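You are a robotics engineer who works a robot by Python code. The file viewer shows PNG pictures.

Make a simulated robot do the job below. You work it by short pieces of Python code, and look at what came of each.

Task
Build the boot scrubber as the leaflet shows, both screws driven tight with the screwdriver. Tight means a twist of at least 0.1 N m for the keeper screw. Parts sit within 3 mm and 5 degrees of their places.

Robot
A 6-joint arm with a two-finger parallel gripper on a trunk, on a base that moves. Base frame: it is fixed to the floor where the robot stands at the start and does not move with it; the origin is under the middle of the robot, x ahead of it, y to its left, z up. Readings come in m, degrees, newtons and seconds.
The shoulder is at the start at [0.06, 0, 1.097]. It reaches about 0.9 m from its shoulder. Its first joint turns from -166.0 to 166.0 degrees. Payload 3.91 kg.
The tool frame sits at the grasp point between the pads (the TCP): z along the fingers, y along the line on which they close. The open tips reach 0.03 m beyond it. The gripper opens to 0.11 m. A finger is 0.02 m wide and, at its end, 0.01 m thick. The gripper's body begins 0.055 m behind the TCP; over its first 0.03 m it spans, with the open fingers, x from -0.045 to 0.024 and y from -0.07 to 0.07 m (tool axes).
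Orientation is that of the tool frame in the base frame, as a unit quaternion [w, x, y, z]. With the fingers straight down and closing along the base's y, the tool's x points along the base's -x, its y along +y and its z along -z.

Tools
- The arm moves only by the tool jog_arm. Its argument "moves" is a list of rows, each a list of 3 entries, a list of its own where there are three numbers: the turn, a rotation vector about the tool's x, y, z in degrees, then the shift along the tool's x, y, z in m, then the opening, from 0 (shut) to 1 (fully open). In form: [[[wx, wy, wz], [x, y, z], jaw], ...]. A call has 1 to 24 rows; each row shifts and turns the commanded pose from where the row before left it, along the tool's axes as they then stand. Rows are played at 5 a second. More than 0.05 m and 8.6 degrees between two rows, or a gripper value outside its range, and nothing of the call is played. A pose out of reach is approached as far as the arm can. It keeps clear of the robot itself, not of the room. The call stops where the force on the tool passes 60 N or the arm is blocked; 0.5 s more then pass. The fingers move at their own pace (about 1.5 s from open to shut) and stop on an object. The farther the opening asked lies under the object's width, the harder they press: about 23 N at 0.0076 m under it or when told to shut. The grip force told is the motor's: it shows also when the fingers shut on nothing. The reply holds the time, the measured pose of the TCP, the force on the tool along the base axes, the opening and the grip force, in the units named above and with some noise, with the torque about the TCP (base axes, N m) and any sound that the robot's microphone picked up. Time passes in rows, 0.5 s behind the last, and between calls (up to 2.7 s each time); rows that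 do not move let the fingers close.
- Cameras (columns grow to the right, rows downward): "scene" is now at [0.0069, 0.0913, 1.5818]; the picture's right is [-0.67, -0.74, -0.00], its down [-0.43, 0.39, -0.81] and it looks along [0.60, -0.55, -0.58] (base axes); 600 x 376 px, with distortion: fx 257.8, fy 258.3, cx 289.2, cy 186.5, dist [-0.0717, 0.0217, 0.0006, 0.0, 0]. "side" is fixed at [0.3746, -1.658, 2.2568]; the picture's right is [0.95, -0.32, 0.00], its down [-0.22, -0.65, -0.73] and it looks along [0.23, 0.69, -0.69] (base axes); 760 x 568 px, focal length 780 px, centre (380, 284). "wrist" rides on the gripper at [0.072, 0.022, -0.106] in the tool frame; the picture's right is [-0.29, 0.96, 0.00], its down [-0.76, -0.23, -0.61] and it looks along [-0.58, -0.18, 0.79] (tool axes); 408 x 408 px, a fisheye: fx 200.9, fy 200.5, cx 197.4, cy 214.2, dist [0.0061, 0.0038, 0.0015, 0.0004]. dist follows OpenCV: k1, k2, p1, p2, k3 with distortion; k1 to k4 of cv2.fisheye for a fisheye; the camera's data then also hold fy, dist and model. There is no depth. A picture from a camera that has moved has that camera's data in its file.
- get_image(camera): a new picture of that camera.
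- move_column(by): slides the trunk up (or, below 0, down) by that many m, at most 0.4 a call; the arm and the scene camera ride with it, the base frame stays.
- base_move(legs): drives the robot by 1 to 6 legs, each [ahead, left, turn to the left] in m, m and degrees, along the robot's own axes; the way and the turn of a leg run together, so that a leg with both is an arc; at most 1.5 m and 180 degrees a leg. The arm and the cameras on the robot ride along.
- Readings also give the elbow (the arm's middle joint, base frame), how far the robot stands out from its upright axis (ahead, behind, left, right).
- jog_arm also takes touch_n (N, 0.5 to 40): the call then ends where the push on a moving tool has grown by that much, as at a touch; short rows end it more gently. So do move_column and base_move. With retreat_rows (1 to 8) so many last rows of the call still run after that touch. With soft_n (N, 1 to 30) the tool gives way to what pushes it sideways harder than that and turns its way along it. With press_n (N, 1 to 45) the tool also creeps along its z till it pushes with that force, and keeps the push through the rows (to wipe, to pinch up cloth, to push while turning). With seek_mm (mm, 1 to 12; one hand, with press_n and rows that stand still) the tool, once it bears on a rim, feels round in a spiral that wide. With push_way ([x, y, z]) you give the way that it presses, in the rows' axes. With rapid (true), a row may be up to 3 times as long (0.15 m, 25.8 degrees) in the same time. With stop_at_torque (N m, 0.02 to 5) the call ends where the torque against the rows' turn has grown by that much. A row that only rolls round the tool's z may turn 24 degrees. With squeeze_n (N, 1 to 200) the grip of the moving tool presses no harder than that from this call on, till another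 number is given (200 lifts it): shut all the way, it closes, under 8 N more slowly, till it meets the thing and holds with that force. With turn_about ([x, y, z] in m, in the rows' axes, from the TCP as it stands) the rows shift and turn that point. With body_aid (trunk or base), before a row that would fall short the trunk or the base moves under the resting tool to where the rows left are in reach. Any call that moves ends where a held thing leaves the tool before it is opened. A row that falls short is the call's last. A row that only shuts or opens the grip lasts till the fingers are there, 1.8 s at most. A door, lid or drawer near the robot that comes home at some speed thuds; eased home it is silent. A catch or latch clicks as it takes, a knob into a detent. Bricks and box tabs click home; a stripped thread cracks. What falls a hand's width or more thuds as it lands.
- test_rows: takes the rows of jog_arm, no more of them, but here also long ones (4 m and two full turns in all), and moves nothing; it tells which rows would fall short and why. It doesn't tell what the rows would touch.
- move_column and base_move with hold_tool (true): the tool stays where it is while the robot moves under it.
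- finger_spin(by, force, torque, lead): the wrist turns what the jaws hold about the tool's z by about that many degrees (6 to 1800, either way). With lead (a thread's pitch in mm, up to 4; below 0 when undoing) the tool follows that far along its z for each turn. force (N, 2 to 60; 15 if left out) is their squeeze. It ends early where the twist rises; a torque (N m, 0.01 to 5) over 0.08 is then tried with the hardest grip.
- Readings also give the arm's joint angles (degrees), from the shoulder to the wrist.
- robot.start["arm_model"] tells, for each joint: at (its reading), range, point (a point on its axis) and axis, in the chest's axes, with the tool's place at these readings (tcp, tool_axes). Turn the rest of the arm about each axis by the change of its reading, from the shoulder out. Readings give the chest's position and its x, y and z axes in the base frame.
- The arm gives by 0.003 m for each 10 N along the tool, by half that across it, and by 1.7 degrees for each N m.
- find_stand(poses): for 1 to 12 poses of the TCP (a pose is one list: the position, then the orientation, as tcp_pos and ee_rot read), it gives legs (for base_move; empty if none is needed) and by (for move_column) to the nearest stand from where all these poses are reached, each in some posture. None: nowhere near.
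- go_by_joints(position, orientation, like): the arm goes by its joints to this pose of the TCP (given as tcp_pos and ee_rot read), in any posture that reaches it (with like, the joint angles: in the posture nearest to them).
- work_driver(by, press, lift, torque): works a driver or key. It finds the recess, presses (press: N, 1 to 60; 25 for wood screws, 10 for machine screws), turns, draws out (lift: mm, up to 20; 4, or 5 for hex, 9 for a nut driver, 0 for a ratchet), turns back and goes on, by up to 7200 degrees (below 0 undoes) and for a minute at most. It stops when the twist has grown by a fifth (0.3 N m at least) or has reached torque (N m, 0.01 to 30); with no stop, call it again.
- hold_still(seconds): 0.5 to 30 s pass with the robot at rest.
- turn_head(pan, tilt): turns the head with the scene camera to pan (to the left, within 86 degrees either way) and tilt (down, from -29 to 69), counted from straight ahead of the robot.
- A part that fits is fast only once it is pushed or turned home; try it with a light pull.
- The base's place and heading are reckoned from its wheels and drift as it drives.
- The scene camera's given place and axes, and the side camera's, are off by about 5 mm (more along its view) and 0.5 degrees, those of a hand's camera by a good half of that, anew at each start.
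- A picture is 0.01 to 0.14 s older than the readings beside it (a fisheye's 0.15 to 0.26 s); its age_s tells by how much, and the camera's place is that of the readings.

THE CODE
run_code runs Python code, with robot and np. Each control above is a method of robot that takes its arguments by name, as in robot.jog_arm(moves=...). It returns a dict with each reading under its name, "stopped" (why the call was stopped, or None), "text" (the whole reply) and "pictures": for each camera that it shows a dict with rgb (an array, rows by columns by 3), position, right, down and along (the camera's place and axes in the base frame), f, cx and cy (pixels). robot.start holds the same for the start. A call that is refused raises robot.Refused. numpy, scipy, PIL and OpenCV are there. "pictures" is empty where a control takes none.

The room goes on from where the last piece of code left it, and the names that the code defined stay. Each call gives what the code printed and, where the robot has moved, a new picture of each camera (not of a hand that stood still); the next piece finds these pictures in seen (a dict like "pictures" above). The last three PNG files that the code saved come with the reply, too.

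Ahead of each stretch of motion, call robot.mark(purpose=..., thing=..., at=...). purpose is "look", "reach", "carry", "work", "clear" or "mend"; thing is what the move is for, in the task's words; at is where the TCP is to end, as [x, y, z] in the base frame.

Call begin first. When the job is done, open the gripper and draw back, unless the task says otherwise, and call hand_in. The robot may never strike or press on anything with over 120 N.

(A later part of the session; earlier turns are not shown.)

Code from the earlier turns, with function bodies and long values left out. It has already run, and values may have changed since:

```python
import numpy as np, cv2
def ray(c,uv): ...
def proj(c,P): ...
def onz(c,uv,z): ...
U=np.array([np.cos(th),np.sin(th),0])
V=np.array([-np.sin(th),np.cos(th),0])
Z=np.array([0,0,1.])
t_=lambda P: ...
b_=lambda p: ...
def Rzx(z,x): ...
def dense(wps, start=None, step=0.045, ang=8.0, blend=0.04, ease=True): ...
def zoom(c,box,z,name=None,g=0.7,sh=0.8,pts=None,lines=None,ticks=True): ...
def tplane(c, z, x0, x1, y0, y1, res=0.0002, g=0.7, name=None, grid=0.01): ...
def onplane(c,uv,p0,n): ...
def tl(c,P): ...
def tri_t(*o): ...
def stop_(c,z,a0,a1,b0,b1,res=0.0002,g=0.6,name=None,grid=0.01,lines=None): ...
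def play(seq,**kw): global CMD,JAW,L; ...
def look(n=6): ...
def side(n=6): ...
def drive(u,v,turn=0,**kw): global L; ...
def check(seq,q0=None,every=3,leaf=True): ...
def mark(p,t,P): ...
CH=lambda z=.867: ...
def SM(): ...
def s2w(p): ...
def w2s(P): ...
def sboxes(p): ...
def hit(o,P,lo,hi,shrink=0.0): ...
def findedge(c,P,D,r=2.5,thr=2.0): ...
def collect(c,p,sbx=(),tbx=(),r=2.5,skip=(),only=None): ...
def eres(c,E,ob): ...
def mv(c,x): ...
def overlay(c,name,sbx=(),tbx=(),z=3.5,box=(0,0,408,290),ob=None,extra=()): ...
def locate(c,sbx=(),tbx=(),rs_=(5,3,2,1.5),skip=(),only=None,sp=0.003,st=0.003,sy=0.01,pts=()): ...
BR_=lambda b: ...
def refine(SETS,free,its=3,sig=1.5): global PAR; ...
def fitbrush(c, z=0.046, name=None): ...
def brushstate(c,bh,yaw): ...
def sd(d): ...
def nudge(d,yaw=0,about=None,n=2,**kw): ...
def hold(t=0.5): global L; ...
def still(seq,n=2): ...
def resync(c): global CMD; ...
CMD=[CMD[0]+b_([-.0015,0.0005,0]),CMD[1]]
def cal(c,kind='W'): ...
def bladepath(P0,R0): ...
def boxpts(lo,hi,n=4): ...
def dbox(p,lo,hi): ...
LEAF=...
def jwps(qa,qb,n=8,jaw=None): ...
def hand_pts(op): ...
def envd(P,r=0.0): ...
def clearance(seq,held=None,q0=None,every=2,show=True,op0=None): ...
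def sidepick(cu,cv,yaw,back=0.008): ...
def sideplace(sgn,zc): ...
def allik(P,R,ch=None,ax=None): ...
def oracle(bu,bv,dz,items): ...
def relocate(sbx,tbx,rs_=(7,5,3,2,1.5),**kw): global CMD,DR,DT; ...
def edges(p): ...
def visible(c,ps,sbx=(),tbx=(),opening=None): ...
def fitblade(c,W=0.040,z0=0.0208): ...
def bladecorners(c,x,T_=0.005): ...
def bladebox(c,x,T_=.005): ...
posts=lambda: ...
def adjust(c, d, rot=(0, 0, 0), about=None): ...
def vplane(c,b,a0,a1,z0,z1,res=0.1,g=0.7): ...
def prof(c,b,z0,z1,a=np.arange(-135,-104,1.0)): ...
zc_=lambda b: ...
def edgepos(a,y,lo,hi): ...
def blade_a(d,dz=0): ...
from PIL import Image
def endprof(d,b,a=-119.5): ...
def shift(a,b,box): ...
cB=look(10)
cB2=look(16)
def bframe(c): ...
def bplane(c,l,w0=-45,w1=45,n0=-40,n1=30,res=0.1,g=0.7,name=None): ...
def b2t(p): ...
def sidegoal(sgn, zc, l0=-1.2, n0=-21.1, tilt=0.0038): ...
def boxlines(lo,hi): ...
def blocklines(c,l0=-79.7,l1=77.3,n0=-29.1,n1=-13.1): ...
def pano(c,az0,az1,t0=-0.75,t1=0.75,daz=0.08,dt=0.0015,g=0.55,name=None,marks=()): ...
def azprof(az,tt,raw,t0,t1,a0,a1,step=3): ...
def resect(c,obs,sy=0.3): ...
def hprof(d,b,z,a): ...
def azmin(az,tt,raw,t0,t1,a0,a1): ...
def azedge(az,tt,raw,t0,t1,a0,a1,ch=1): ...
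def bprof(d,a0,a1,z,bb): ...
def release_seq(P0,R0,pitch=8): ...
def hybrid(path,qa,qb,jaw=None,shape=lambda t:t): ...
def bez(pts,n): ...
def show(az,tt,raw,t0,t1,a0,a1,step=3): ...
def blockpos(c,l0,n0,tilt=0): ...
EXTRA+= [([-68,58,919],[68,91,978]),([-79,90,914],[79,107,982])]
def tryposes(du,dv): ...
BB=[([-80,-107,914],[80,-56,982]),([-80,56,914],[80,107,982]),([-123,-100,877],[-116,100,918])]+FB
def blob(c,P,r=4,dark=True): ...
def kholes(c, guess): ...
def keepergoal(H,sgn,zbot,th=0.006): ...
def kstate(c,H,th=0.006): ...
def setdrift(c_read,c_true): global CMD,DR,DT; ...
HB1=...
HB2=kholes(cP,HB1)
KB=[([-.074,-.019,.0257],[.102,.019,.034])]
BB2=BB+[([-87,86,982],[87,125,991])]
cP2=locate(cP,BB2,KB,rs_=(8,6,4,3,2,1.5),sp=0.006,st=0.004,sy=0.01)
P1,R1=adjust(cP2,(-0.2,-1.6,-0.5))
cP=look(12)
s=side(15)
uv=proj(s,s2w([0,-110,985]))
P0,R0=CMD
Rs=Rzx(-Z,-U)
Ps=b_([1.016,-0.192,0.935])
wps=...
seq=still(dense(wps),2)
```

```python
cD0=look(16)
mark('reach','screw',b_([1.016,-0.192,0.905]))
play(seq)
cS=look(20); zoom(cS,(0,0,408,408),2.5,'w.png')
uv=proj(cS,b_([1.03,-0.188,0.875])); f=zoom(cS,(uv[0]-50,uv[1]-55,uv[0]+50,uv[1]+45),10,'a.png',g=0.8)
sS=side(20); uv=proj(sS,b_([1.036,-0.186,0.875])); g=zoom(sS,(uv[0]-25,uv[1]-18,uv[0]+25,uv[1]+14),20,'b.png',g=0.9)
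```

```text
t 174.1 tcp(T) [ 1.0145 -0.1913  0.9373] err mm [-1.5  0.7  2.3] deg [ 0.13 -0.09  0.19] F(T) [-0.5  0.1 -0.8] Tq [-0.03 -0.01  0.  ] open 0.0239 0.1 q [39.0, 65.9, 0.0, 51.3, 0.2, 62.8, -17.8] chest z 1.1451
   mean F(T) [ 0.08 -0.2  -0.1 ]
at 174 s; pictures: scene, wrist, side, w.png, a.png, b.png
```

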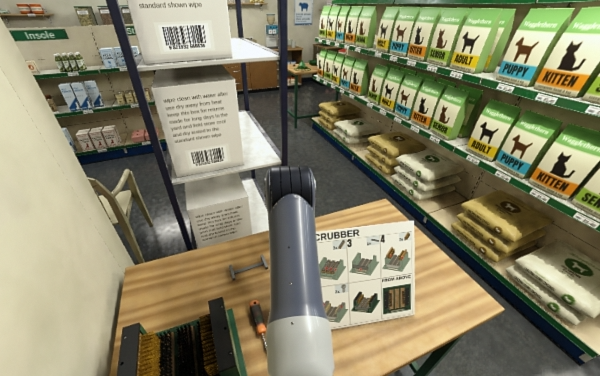

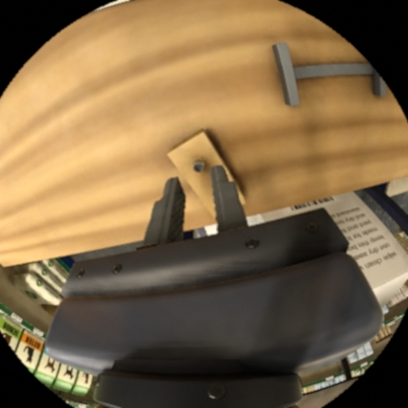

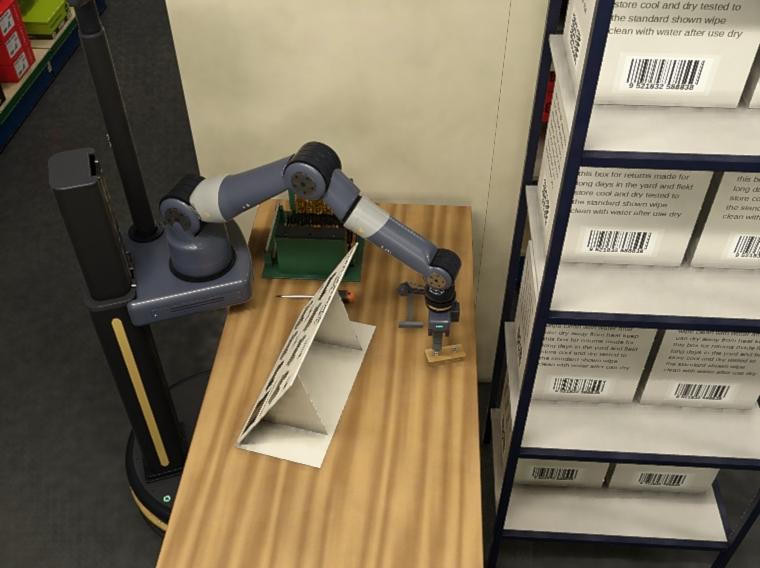

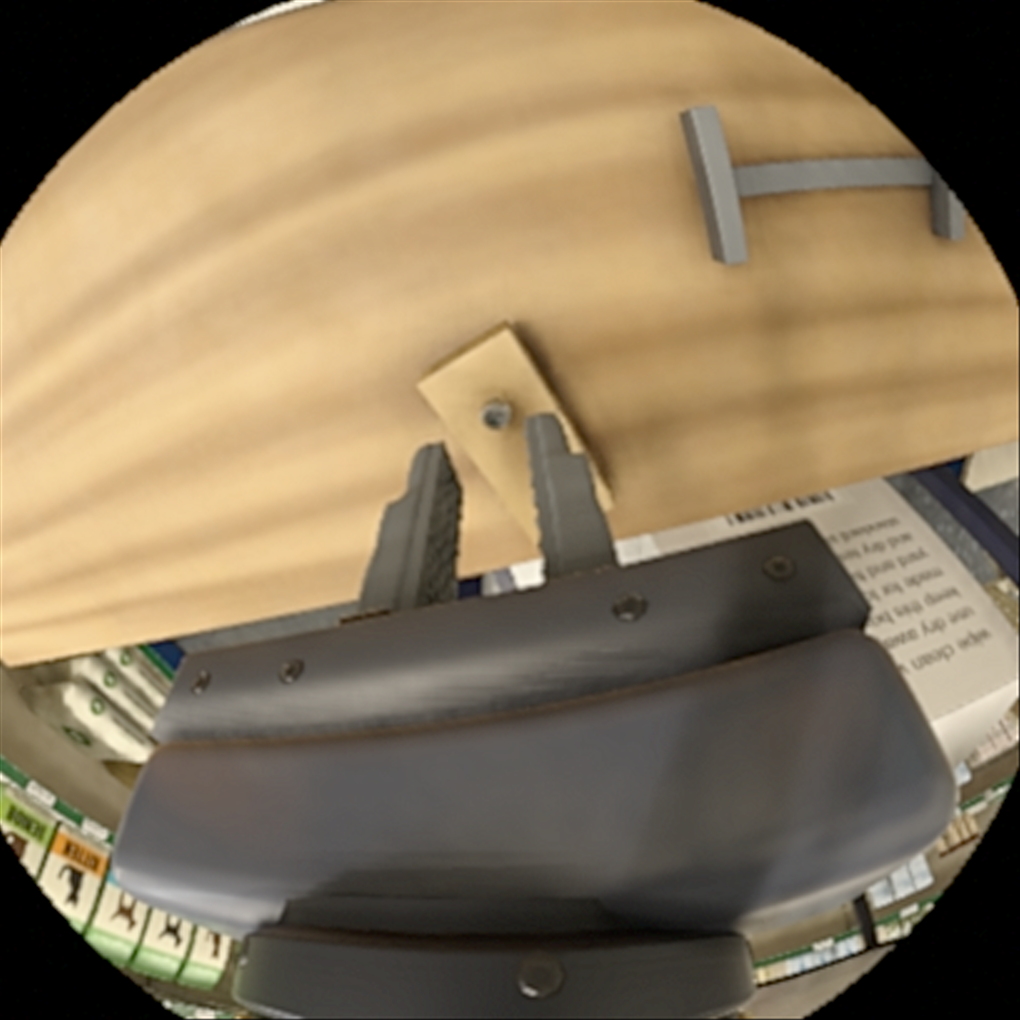

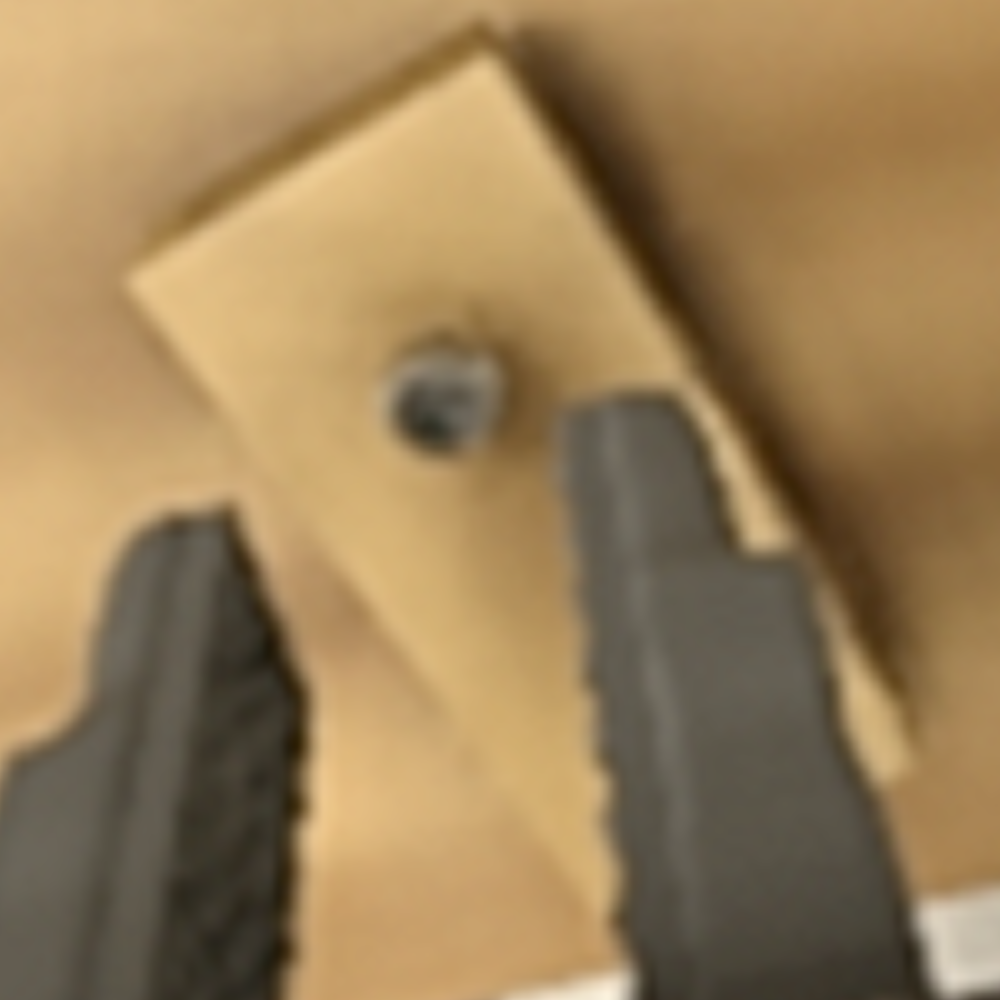

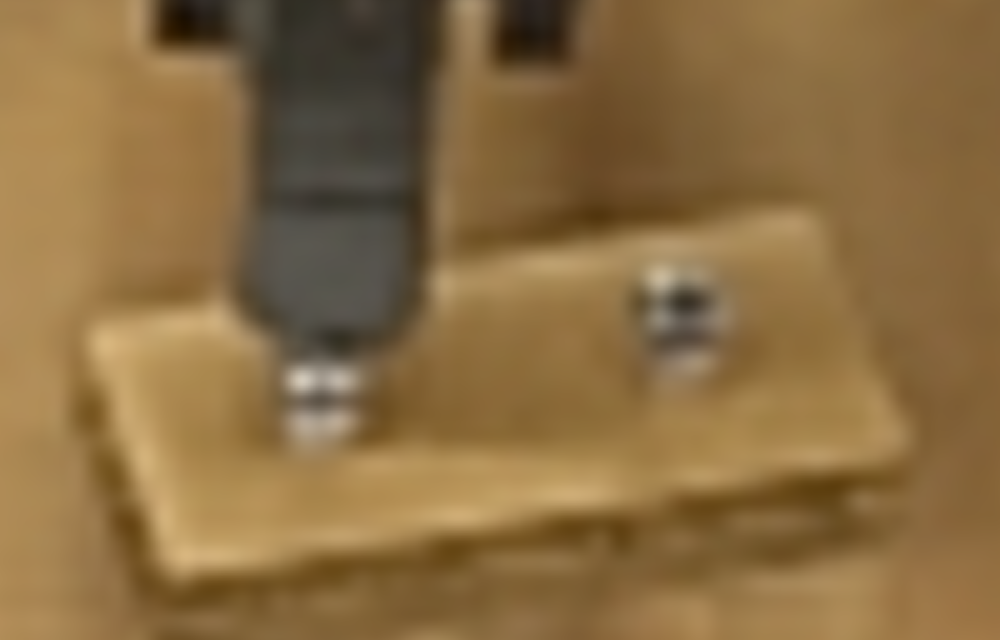

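```python
ims=[]; fs=[]
for cx in (cB2,cB):
    uv=proj(cx,b_([1.035,-0.186,0.87])); f=zoom(cx,(uv[0]-28,uv[1]-16,uv[0]+28,uv[1]+16),18,g=0.6); ims.append(f.img); fs.append(f); print(uv)
Image.fromarray(np.vstack([i[:570,:1000] for i in ims])).save('c.png')
uvS=proj(cS,b_([1.03,-0.188,0.875])); fS=zoom(cS,(uvS[0]-50,uvS[1]-55,uvS[0]+50,uvS[1]+45),10,g=0.8)
print('head'); tri_t((cS,fS(443,402)),(sS,g(322,392)))
print('block top corners'); tri_t((cS,fS(127,285)),(sS,g(175,578))); tri_t((cS,fS(490,50)),(sS,g(88,325))); tri_t((cS,fS(915,762)),(sS,g(818,208)))
print(t_(cS['position']),t_(cS['P']))
for z in (0.875,0.88,0.885,0.89): print(z,t_(onz(cS,np.array(fS(443,402)),z)),t_(onz(sS,np.array(g(322,392)),z)))
```

```text
[ 29.62   239.2461]
[ 42.5352 197.6543]
head
[ 1.016  -0.1888  0.8718] [[0.3, 0.4], [-0.2, 0.2]]
block top corners
[ 0.9986 -0.214   0.8665] [[0.7, 1.1], [-0.5, 0.2]]
[ 0.9874 -0.1754  0.8663] [[0.9, 1.6], [-0.7, 0.3]]
[ 1.0747 -0.1515  0.865 ] [[0.7, 0.8], [-0.4, 0.4]]
[ 0.9428 -0.1694  1.0437] [ 1.0145 -0.1894  0.9352]
0.875 [ 1.0141 -0.1886  0.875 ] [ 1.0163 -0.1913  0.875 ]
0.88 [ 1.012 -0.188  0.88 ] [ 1.0161 -0.1957  0.88  ]
0.885 [ 1.0099 -0.1874  0.885 ] [ 1.0159 -0.2     0.885 ]
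0.89 [ 1.0078 -0.1869  0.89  ] [ 1.0157 -0.2044  0.89  ]
at 174 s; pictures: c.png
```

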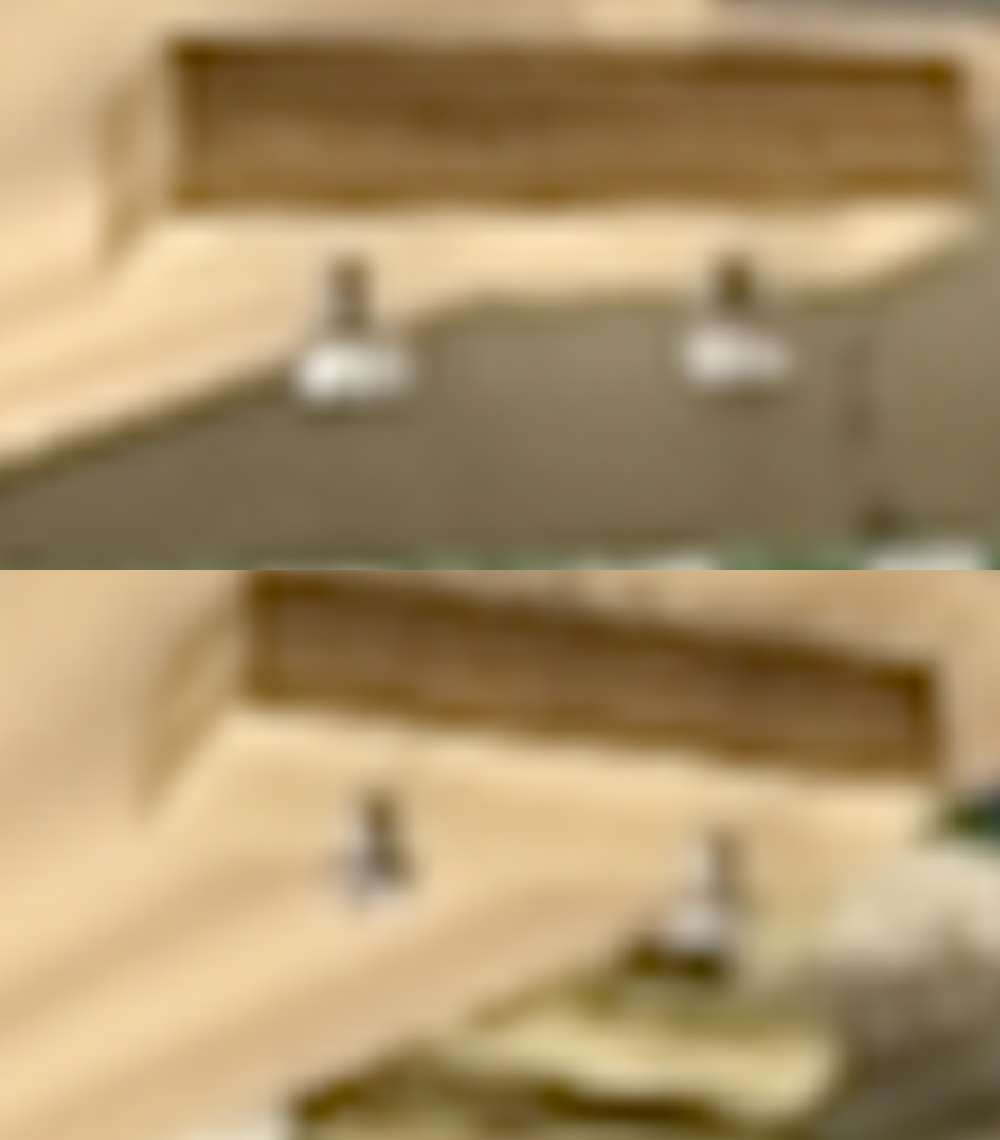

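```python
resync(cS)
Ph=onz(cS,np.array(fS(443,402)),0.8795); print(t_(Ph))
P1=Ph.copy(); P1[2]=0.9045
seq=still([(P1+Z*0.018,CMD[1],0.2),(P1+Z*0.006,CMD[1],0.17),(P1,CMD[1],0.16)],2)
play(seq)
cS2=look(20)
uv=proj(cS2,Ph); f2=zoom(cS2,(uv[0]-40,uv[1]-45,uv[0]+40,uv[1]+35),12,'a.png',g=0.7,pts=[Ph])
print(t_(cS2['P']))
```

```text
[ 1.0122 -0.1881  0.8795]
t 175.2 tcp(T) [ 1.0109 -0.1891  0.9056] err mm [-1.3 -1.   1.1] deg [-0.17 -0.3  -0.06] F(T) [ 0.4  0.3 -0.1] Tq [ 0.02 -0.    0.02] open 0.0177 0.0 q [38.9, 68.7, 0.0, 51.8, 0.1, 59.2, -17.7] chest z 1.1451
   mean F(T) [ 0.33 -0.46 -0.67]
[ 1.0134 -0.1882  0.9044]
at 175 s; pictures: scene, wrist, side, a.png
```

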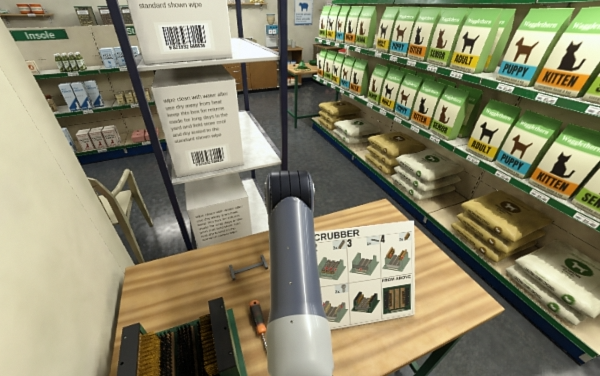

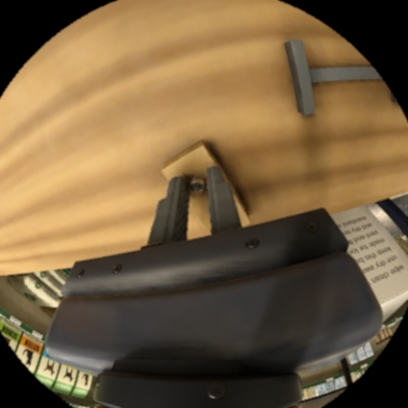

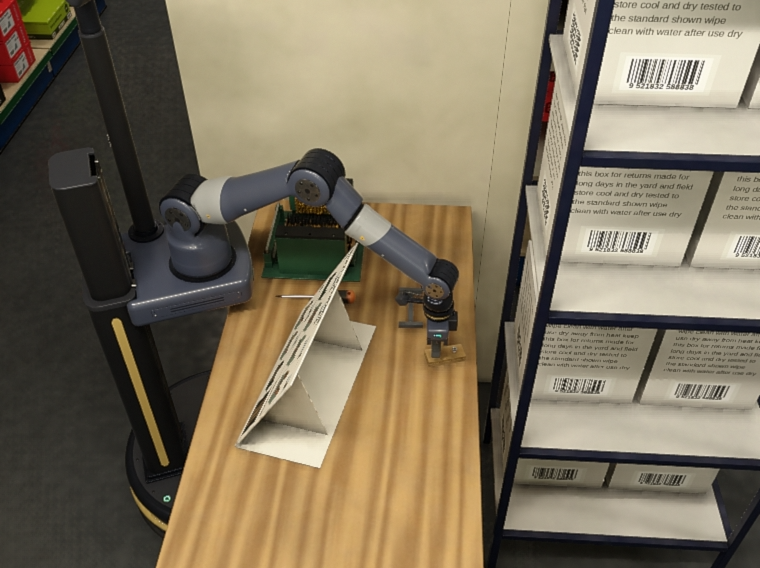

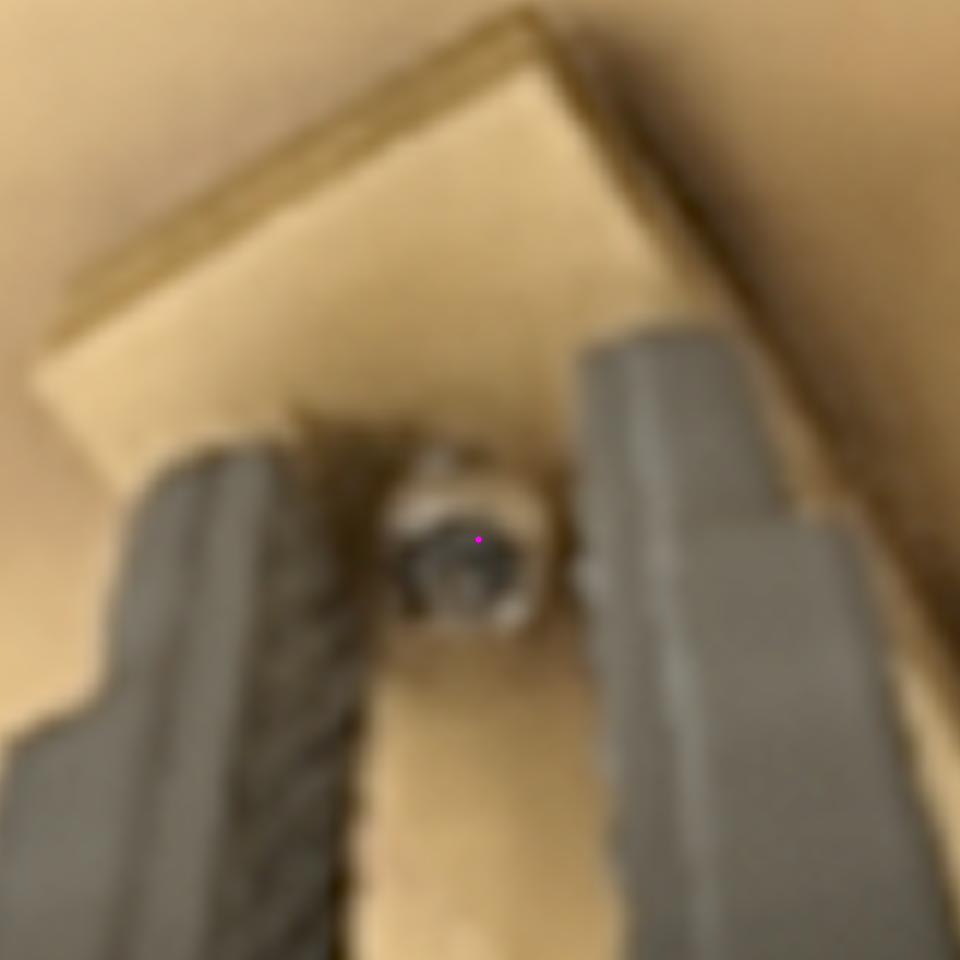

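```python
for nm,a,b in [('head',(443,402),(465,552)),('c1',(127,285),(32,385)),('c2',(490,50),(535,65))]:
    p=tri_t((cS,fS(*a)),(cS2,f2(*b))); print(nm,(tl(cS2,b_(p))*1e3).round(2))
for z in (0.864,0.867,0.869,0.872):
    print(z,[np.linalg.norm(onz(c_,np.array(ff(*a)),z)-onz(c_,np.array(ff(*b)),z)).round(5) for c_,ff,a,b in [(cS,fS,(127,285),(490,50)),(cS2,f2,(32,385),(535,65))]])
for z in (0.876,0.878,0.88,0.882): print(z,(tl(cS2,onz(cS2,np.array(f2(465,552)),z))*1e3).round(2))
s=side(25); uv=proj(s,b_([1.016,-0.19,0.88])); g2=zoom(s,(uv[0]-20,uv[1]-18,uv[0]+25,uv[1]+14),20,'b.png',g=0.9)
```

```text
[ 1.0131 -0.1887  0.8783] [[-0.5, 0.5], [0.6, -0.6]]
head [ 0.41 -0.47 26.15]
[ 0.996  -0.213   0.8723] [[-0.1, 0.6], [0.1, -0.7]]
c1 [ 17.64 -24.65  32.08]
[ 0.9849 -0.176   0.8721] [[-0.4, 0.8], [0.5, -1.0]]
c2 [28.61 12.37 32.19]
0.864 [np.float64(0.04074), np.float64(0.0407)]
0.867 [np.float64(0.04006), np.float64(0.03988)]
0.869 [np.float64(0.03961), np.float64(0.03933)]
0.872 [np.float64(0.03893), np.float64(0.03851)]
0.876 [-1.22 -1.38 28.44]
0.878 [-0.15 -1.06 26.43]
0.88 [ 0.92 -0.74 24.43]
0.882 [ 1.99 -0.42 22.42]
at 175 s; pictures: b.png
```

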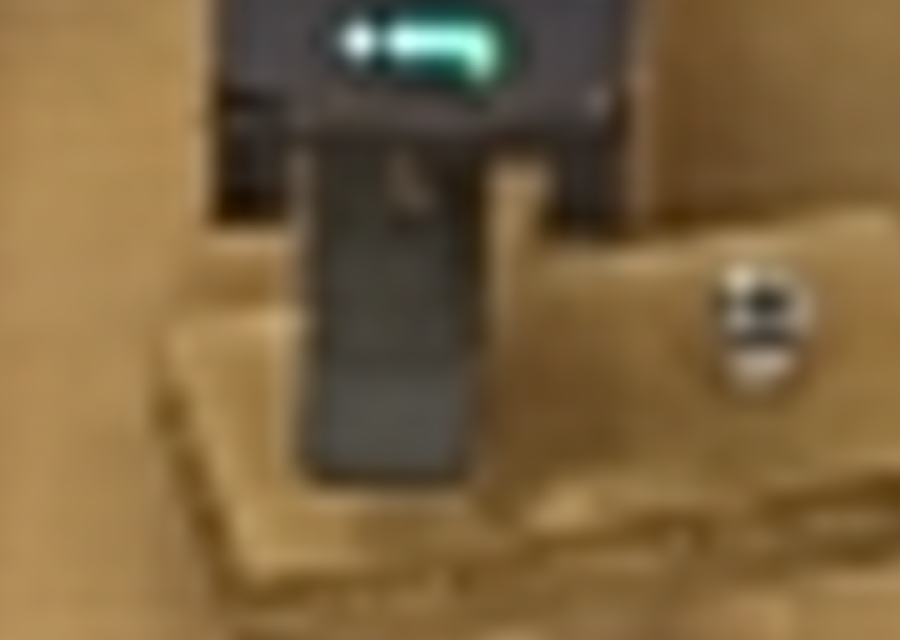

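```python
print('finger u',t_(onplane(s,np.array(g2(385,465)),b_([0,-0.206,0]),V)),'head u',t_(onplane(sS,np.array(g(322,392)),b_([0,-0.189,0]),V)))
P1=CMD[0]+CMD[1]@np.array([0,-0.0008,0.0008])
play([(P1,CMD[1],0.16),(P1,CMD[1],0.0),(P1,CMD[1],0.0)])
cS3=look(20); zoom(cS3,(uv_[0],uv_[1],0,0) if False else (165,145,235,215),14,'a.png',g=0.6)
```

```text
finger u [ 1.0143 -0.206   0.8789] head u [ 1.0164 -0.189   0.8724]
t 176.1 tcp(T) [ 1.012  -0.1909  0.9045] err mm [-0.2 -2.   0.8] deg [-0.17 -0.3  -0.06] F(T) [0.2 0.6 0. ] Tq [ 0.01 -0.03  0.01] open 0.0095 22.9 q [39.0, 68.9, 0.0, 51.5, 0.1, 59.4, -17.8] chest z 1.1451
   mean F(T) [-0.17  0.17  0.54]
at 176 s; pictures: scene, wrist, side, a.png
```

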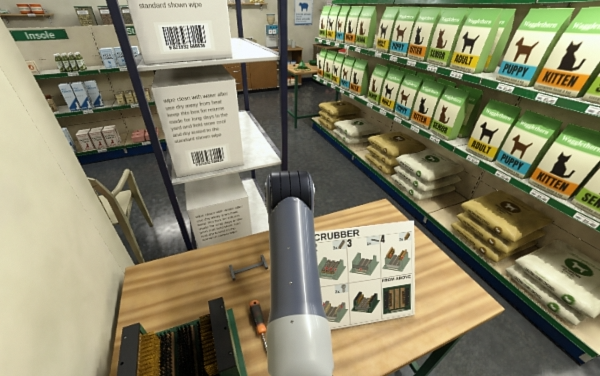

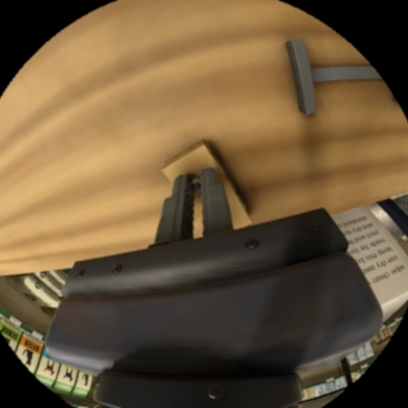

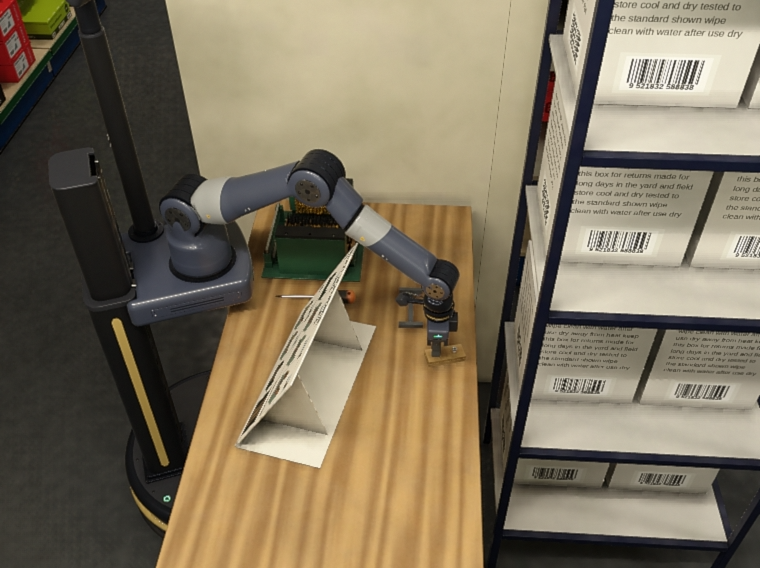

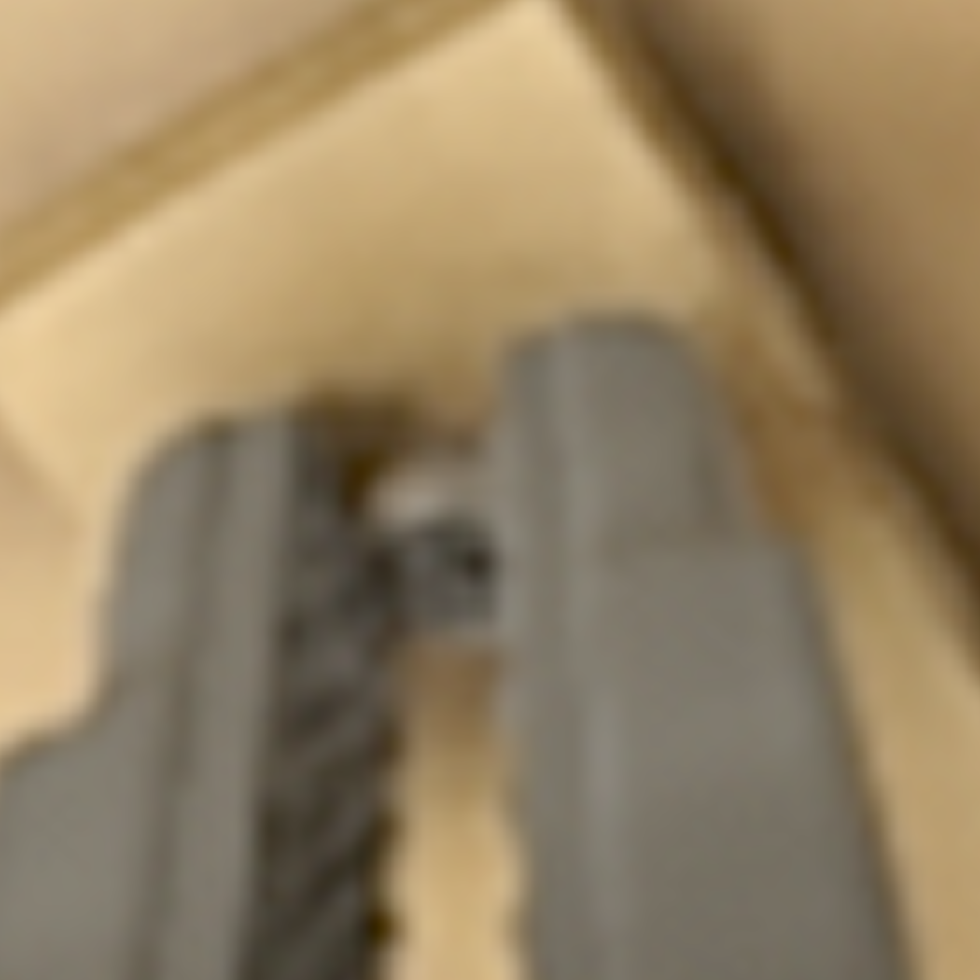

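```python
mark('carry','screw',s2w([0,116.3,1025]))
P0,R0=CMD
play(still([(P0+Z*d,R0,0) for d in (0.003,0.009,0.018,0.03,0.04)],1))
cS4=look(20); zoom(cS4,(165,135,235,205),14,'a.png',g=0.6)
s=side(25); uv=proj(s,cS4['P']-Z*0.035); g3=zoom(s,(uv[0]-20,uv[1]-18,uv[0]+25,uv[1]+22),20,'b.png',g=0.9)
```

```text
t 177.5 tcp(T) [ 1.0109 -0.1921  0.9436] err mm [-1.3 -3.2 -0.1] deg [-0.19 -0.19 -0.06] F(T) [0.7 0.5 0. ] Tq [-0.01 -0.02  0.  ] open 0.0095 22.9 q [39.1, 65.1, 0.0, 51.8, 0.1, 62.9, -17.9] chest z 1.1451
at 177 s; pictures: scene, wrist, side, a.png, b.png
```

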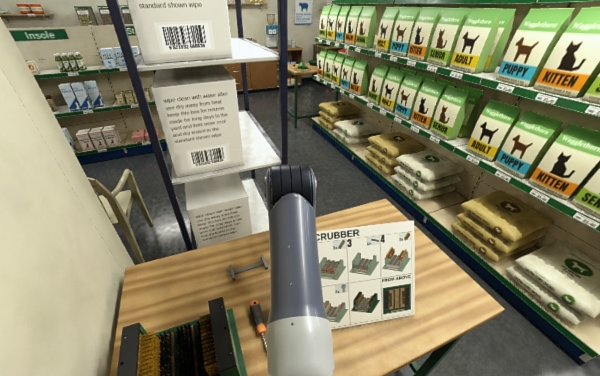

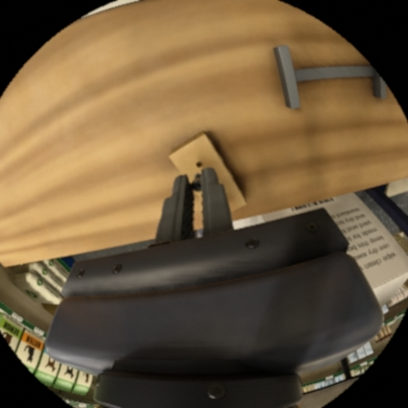

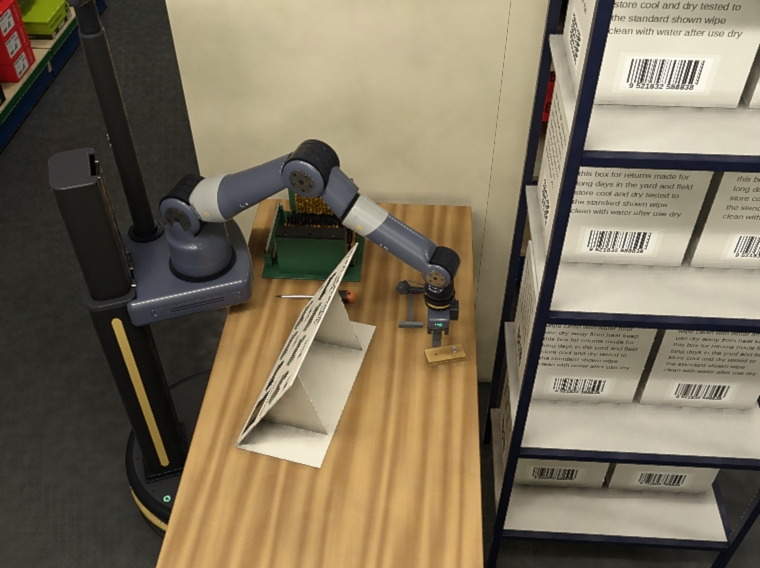

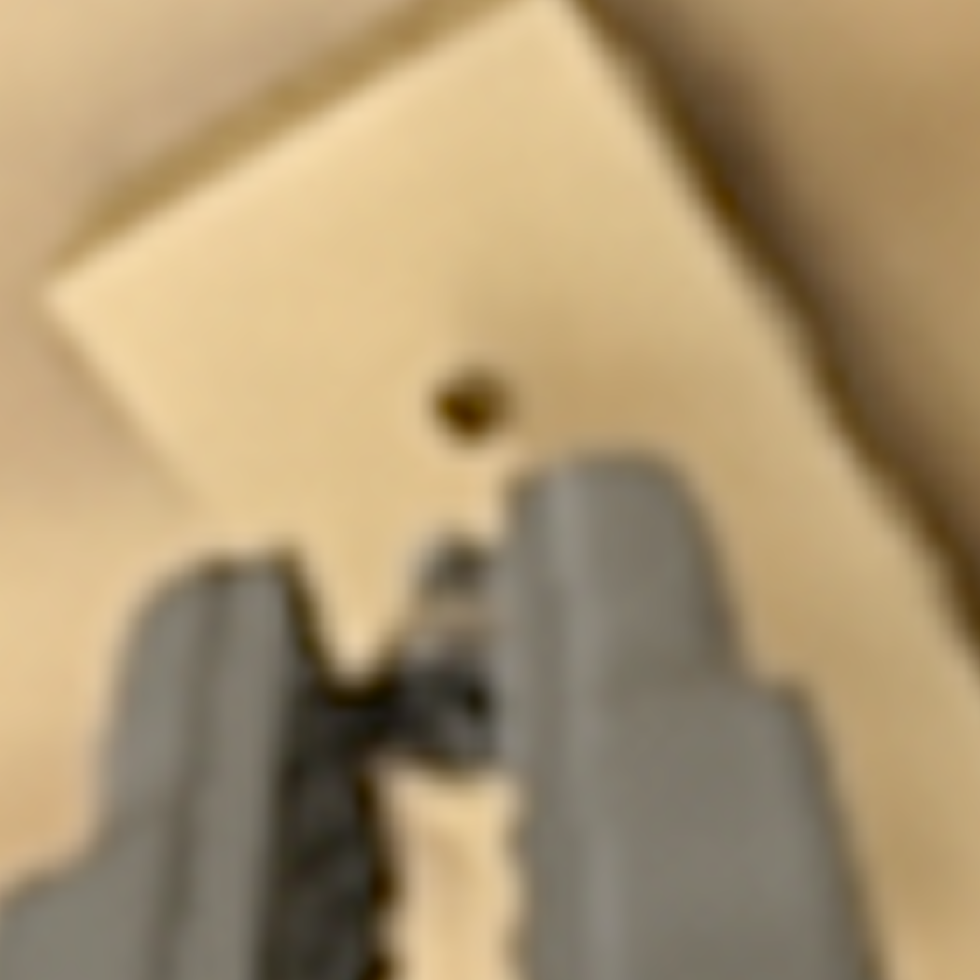

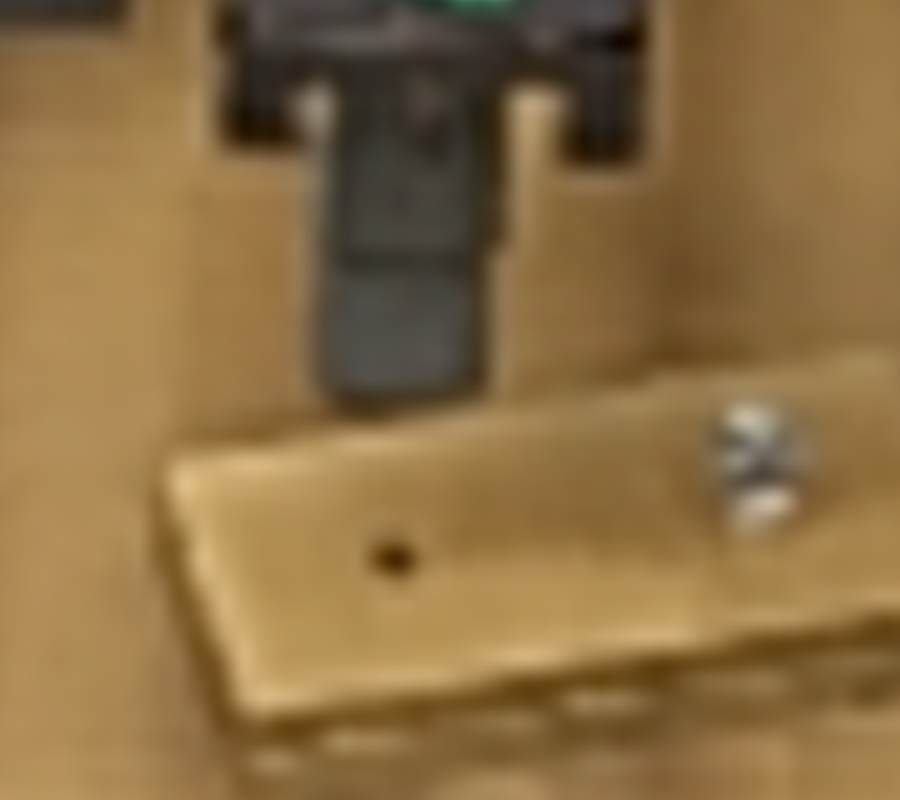

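```python
px=lambda x,y:np.array([165+x/14,135+y/14])
def tray(c,uv,z):
    o=tl(c,c['position']); d=c['R'].T@ray(c,np.array(uv)); return (o+d*(z-o[2])/d[2])*1e3
for z in (0.024,0.026,0.028): print('head far edge',tray(cS4,px(470,772),z).round(2),'head near edge',tray(cS4,px(450,612),z+.002).round(2))
for z in (0.038,0.040,0.042,0.044,0.046): print('tip near edge',tray(cS4,px(458,540),z).round(2))
print('finger tip corners', tray(cS4,px(292,545),0.03).round(2),tray(cS4,px(355,685),0.03).round(2),tray(cS4,px(510,480),0.03).round(2))
hole=blob(cS4,onz(cS4,px(470,405),0.867),5)
for z in (0.865,0.867,0.869): print(z,t_(onz(cS4,hole,z)),(tl(cS4,onz(cS4,hole,z))*1e3).round(2), t_(onz(s,np.array(g3(394,558)),z)))
print(t_(cS4['P']),t_(cS3['P']),t_(cS4['R'][:,2]))
tplane(cS4,0.027,-0.015,0.02,-0.018,0.018,res=0.00004,name='a.png',grid=0.005)
```

```text
head far edge [-3.57 -0.65 24.  ] head near edge [ 5.19  0.86 26.  ]
head far edge [-4.71 -0.97 26.  ] head near edge [ 4.2   0.57 28.  ]
head far edge [-5.85 -1.29 28.  ] head near edge [ 3.21  0.28 30.  ]
tip near edge [ 3.6  0.9 38. ]
tip near edge [ 2.67  0.63 40.  ]
tip near edge [ 1.74  0.37 42.  ]
tip near edge [ 0.8  0.1 44. ]
tip near edge [-0.13 -0.17 46.  ]
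finger tip corners [ 9.7  -6.74 30.  ] [ 0.34 -6.14 30.  ] [ 9.98  5.69 30.  ]
0.865 [ 1.0193 -0.1913  0.865 ] [-4.72 -0.01 76.92] [ 1.0158 -0.1866  0.865 ]
0.867 [ 1.0185 -0.1911  0.867 ] [-3.9   0.21 74.91] [ 1.0157 -0.1884  0.867 ]
0.869 [ 1.0176 -0.1908  0.869 ] [-3.07  0.43 72.91] [ 1.0156 -0.1901  0.869 ]
[ 1.0145 -0.1913  0.9419] [ 1.0139 -0.1896  0.9032] [ 0.0014 -0.0002 -1.0001]
at 177 s; pictures: a.png
```

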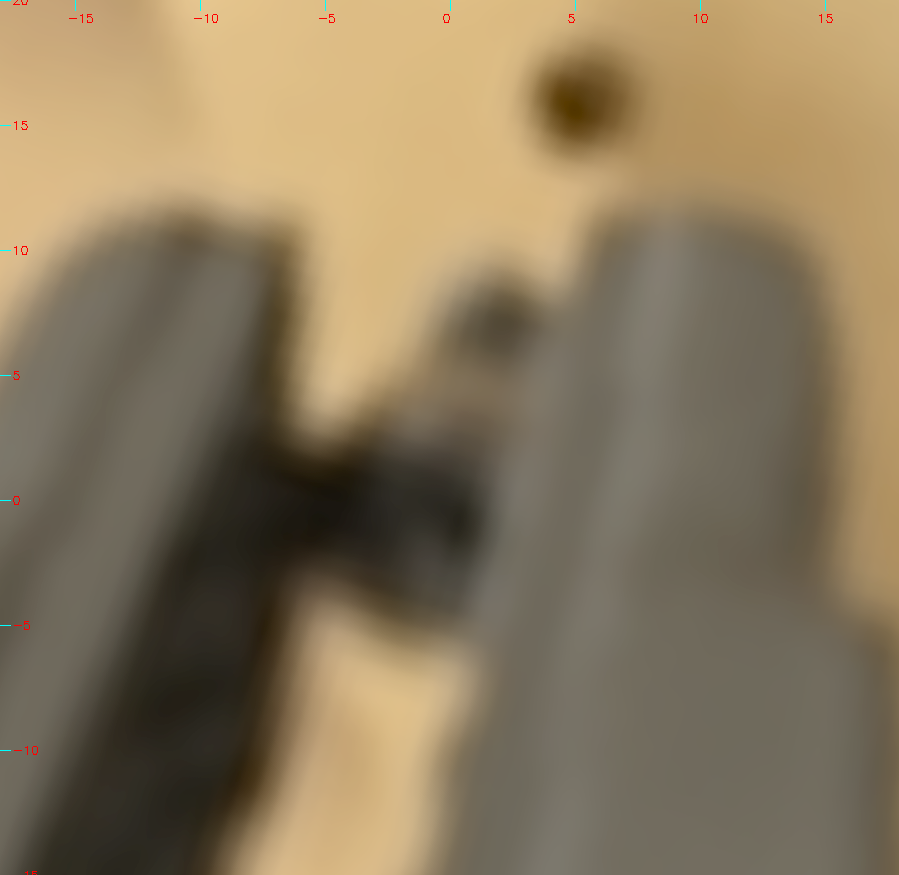

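```python
resync(cS4); P0,R0=CMD
Rs=Rzx(-Z,-SM()[0][:,0]); TIP=np.array([-0.0005,-0.0003,0.042])
Pp=s2w([0,116.4,996])-Rs@TIP
wps=[(b_([1.014,-0.16,1.01]),Rs,0,0.05),(b_([0.95,0.08,1.075]),Rs,0,0.12),(Pp+Z*0.03+U*0.03-V*0.02,Rs,0,0.04),(Pp,Rs,0)]
seq=still(dense(wps),2)
clearance(seq,np.array([TIP]),op0=.01,every=3)
play(seq)
cH=look(20); zoom(cH,(0,0,408,408),2.5,'w.png')
BB3=BB+[([-87,86,982],[87,125,990]),([-87,-125,982],[87,-86,990])]
cH2=locate(cH,BB3,(),rs_=(5,3,2,1.5))
zoom(cH,(165,135,235,205),14,'a.png',g=0.5,pts=[s2w([0,116.4,990])])
print(w2s(cH2['P']),t_(cH2['R'][:,2]))
```

```text
0 [ 1.014 -0.182  0.963] [ 38.  63.  52.   0.  65. -17.] e0 {}
3 [ 0.994 -0.085  1.03 ] [29. 51. 62.  0. 67. -8.] e0 {}
6 [0.957 0.033 1.06 ] [17. 43. 71.  0. 66.  5.] e0 {}
9 [0.887 0.138 1.072] [ 3. 36. 81. -0. 63. 18.] e0 {}
12 [0.796 0.227 1.07 ] [-12.  30.  91.  -0.  59.  33.] e0 {}
15 [0.705 0.309 1.05 ] [-28.  30.  95.  -0.  55.  50.] e0 {'scr': 28, 'h_scr': 16}
18 [0.693 0.317 1.038] [-30.  32.  96.  -0.  53.  52.] e0 {'scr': 16, 'h_scr': 4}
worst {'scr': 16, 'tab': 80, 'wall': 58, 'leaf': 75, 'chest': 176, 'h_scr': 4, 'h_tab': 68, 'h_wall': 133, 'h_leaf': 192, 'h_chest': 261}
t 182.0 tcp(T) [0.6909 0.3212 1.0411] err mm [-2.   4.   3.1] deg [ 0.15 -0.2  -0.2 ] F(T) [-0.2 -0.1 -0.1] Tq [-0.    0.01  0.01] open 0.0095 22.6 q [-30.7, 31.5, 0.0, 95.4, -0.1, 52.8, 52.6] chest z 1.148
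   mean F(T) [-0.03  0.13 -0.08]
tool shift mm [-0.89  1.39  2.59] rot [ 0.04 -0.05 -0.33] n 82 med px 0.1
[  -1.3668  123.1528 1042.6117] [ 0.0026  0.001  -1.    ]
at 182 s; pictures: scene, wrist, side, w.png, a.png
```

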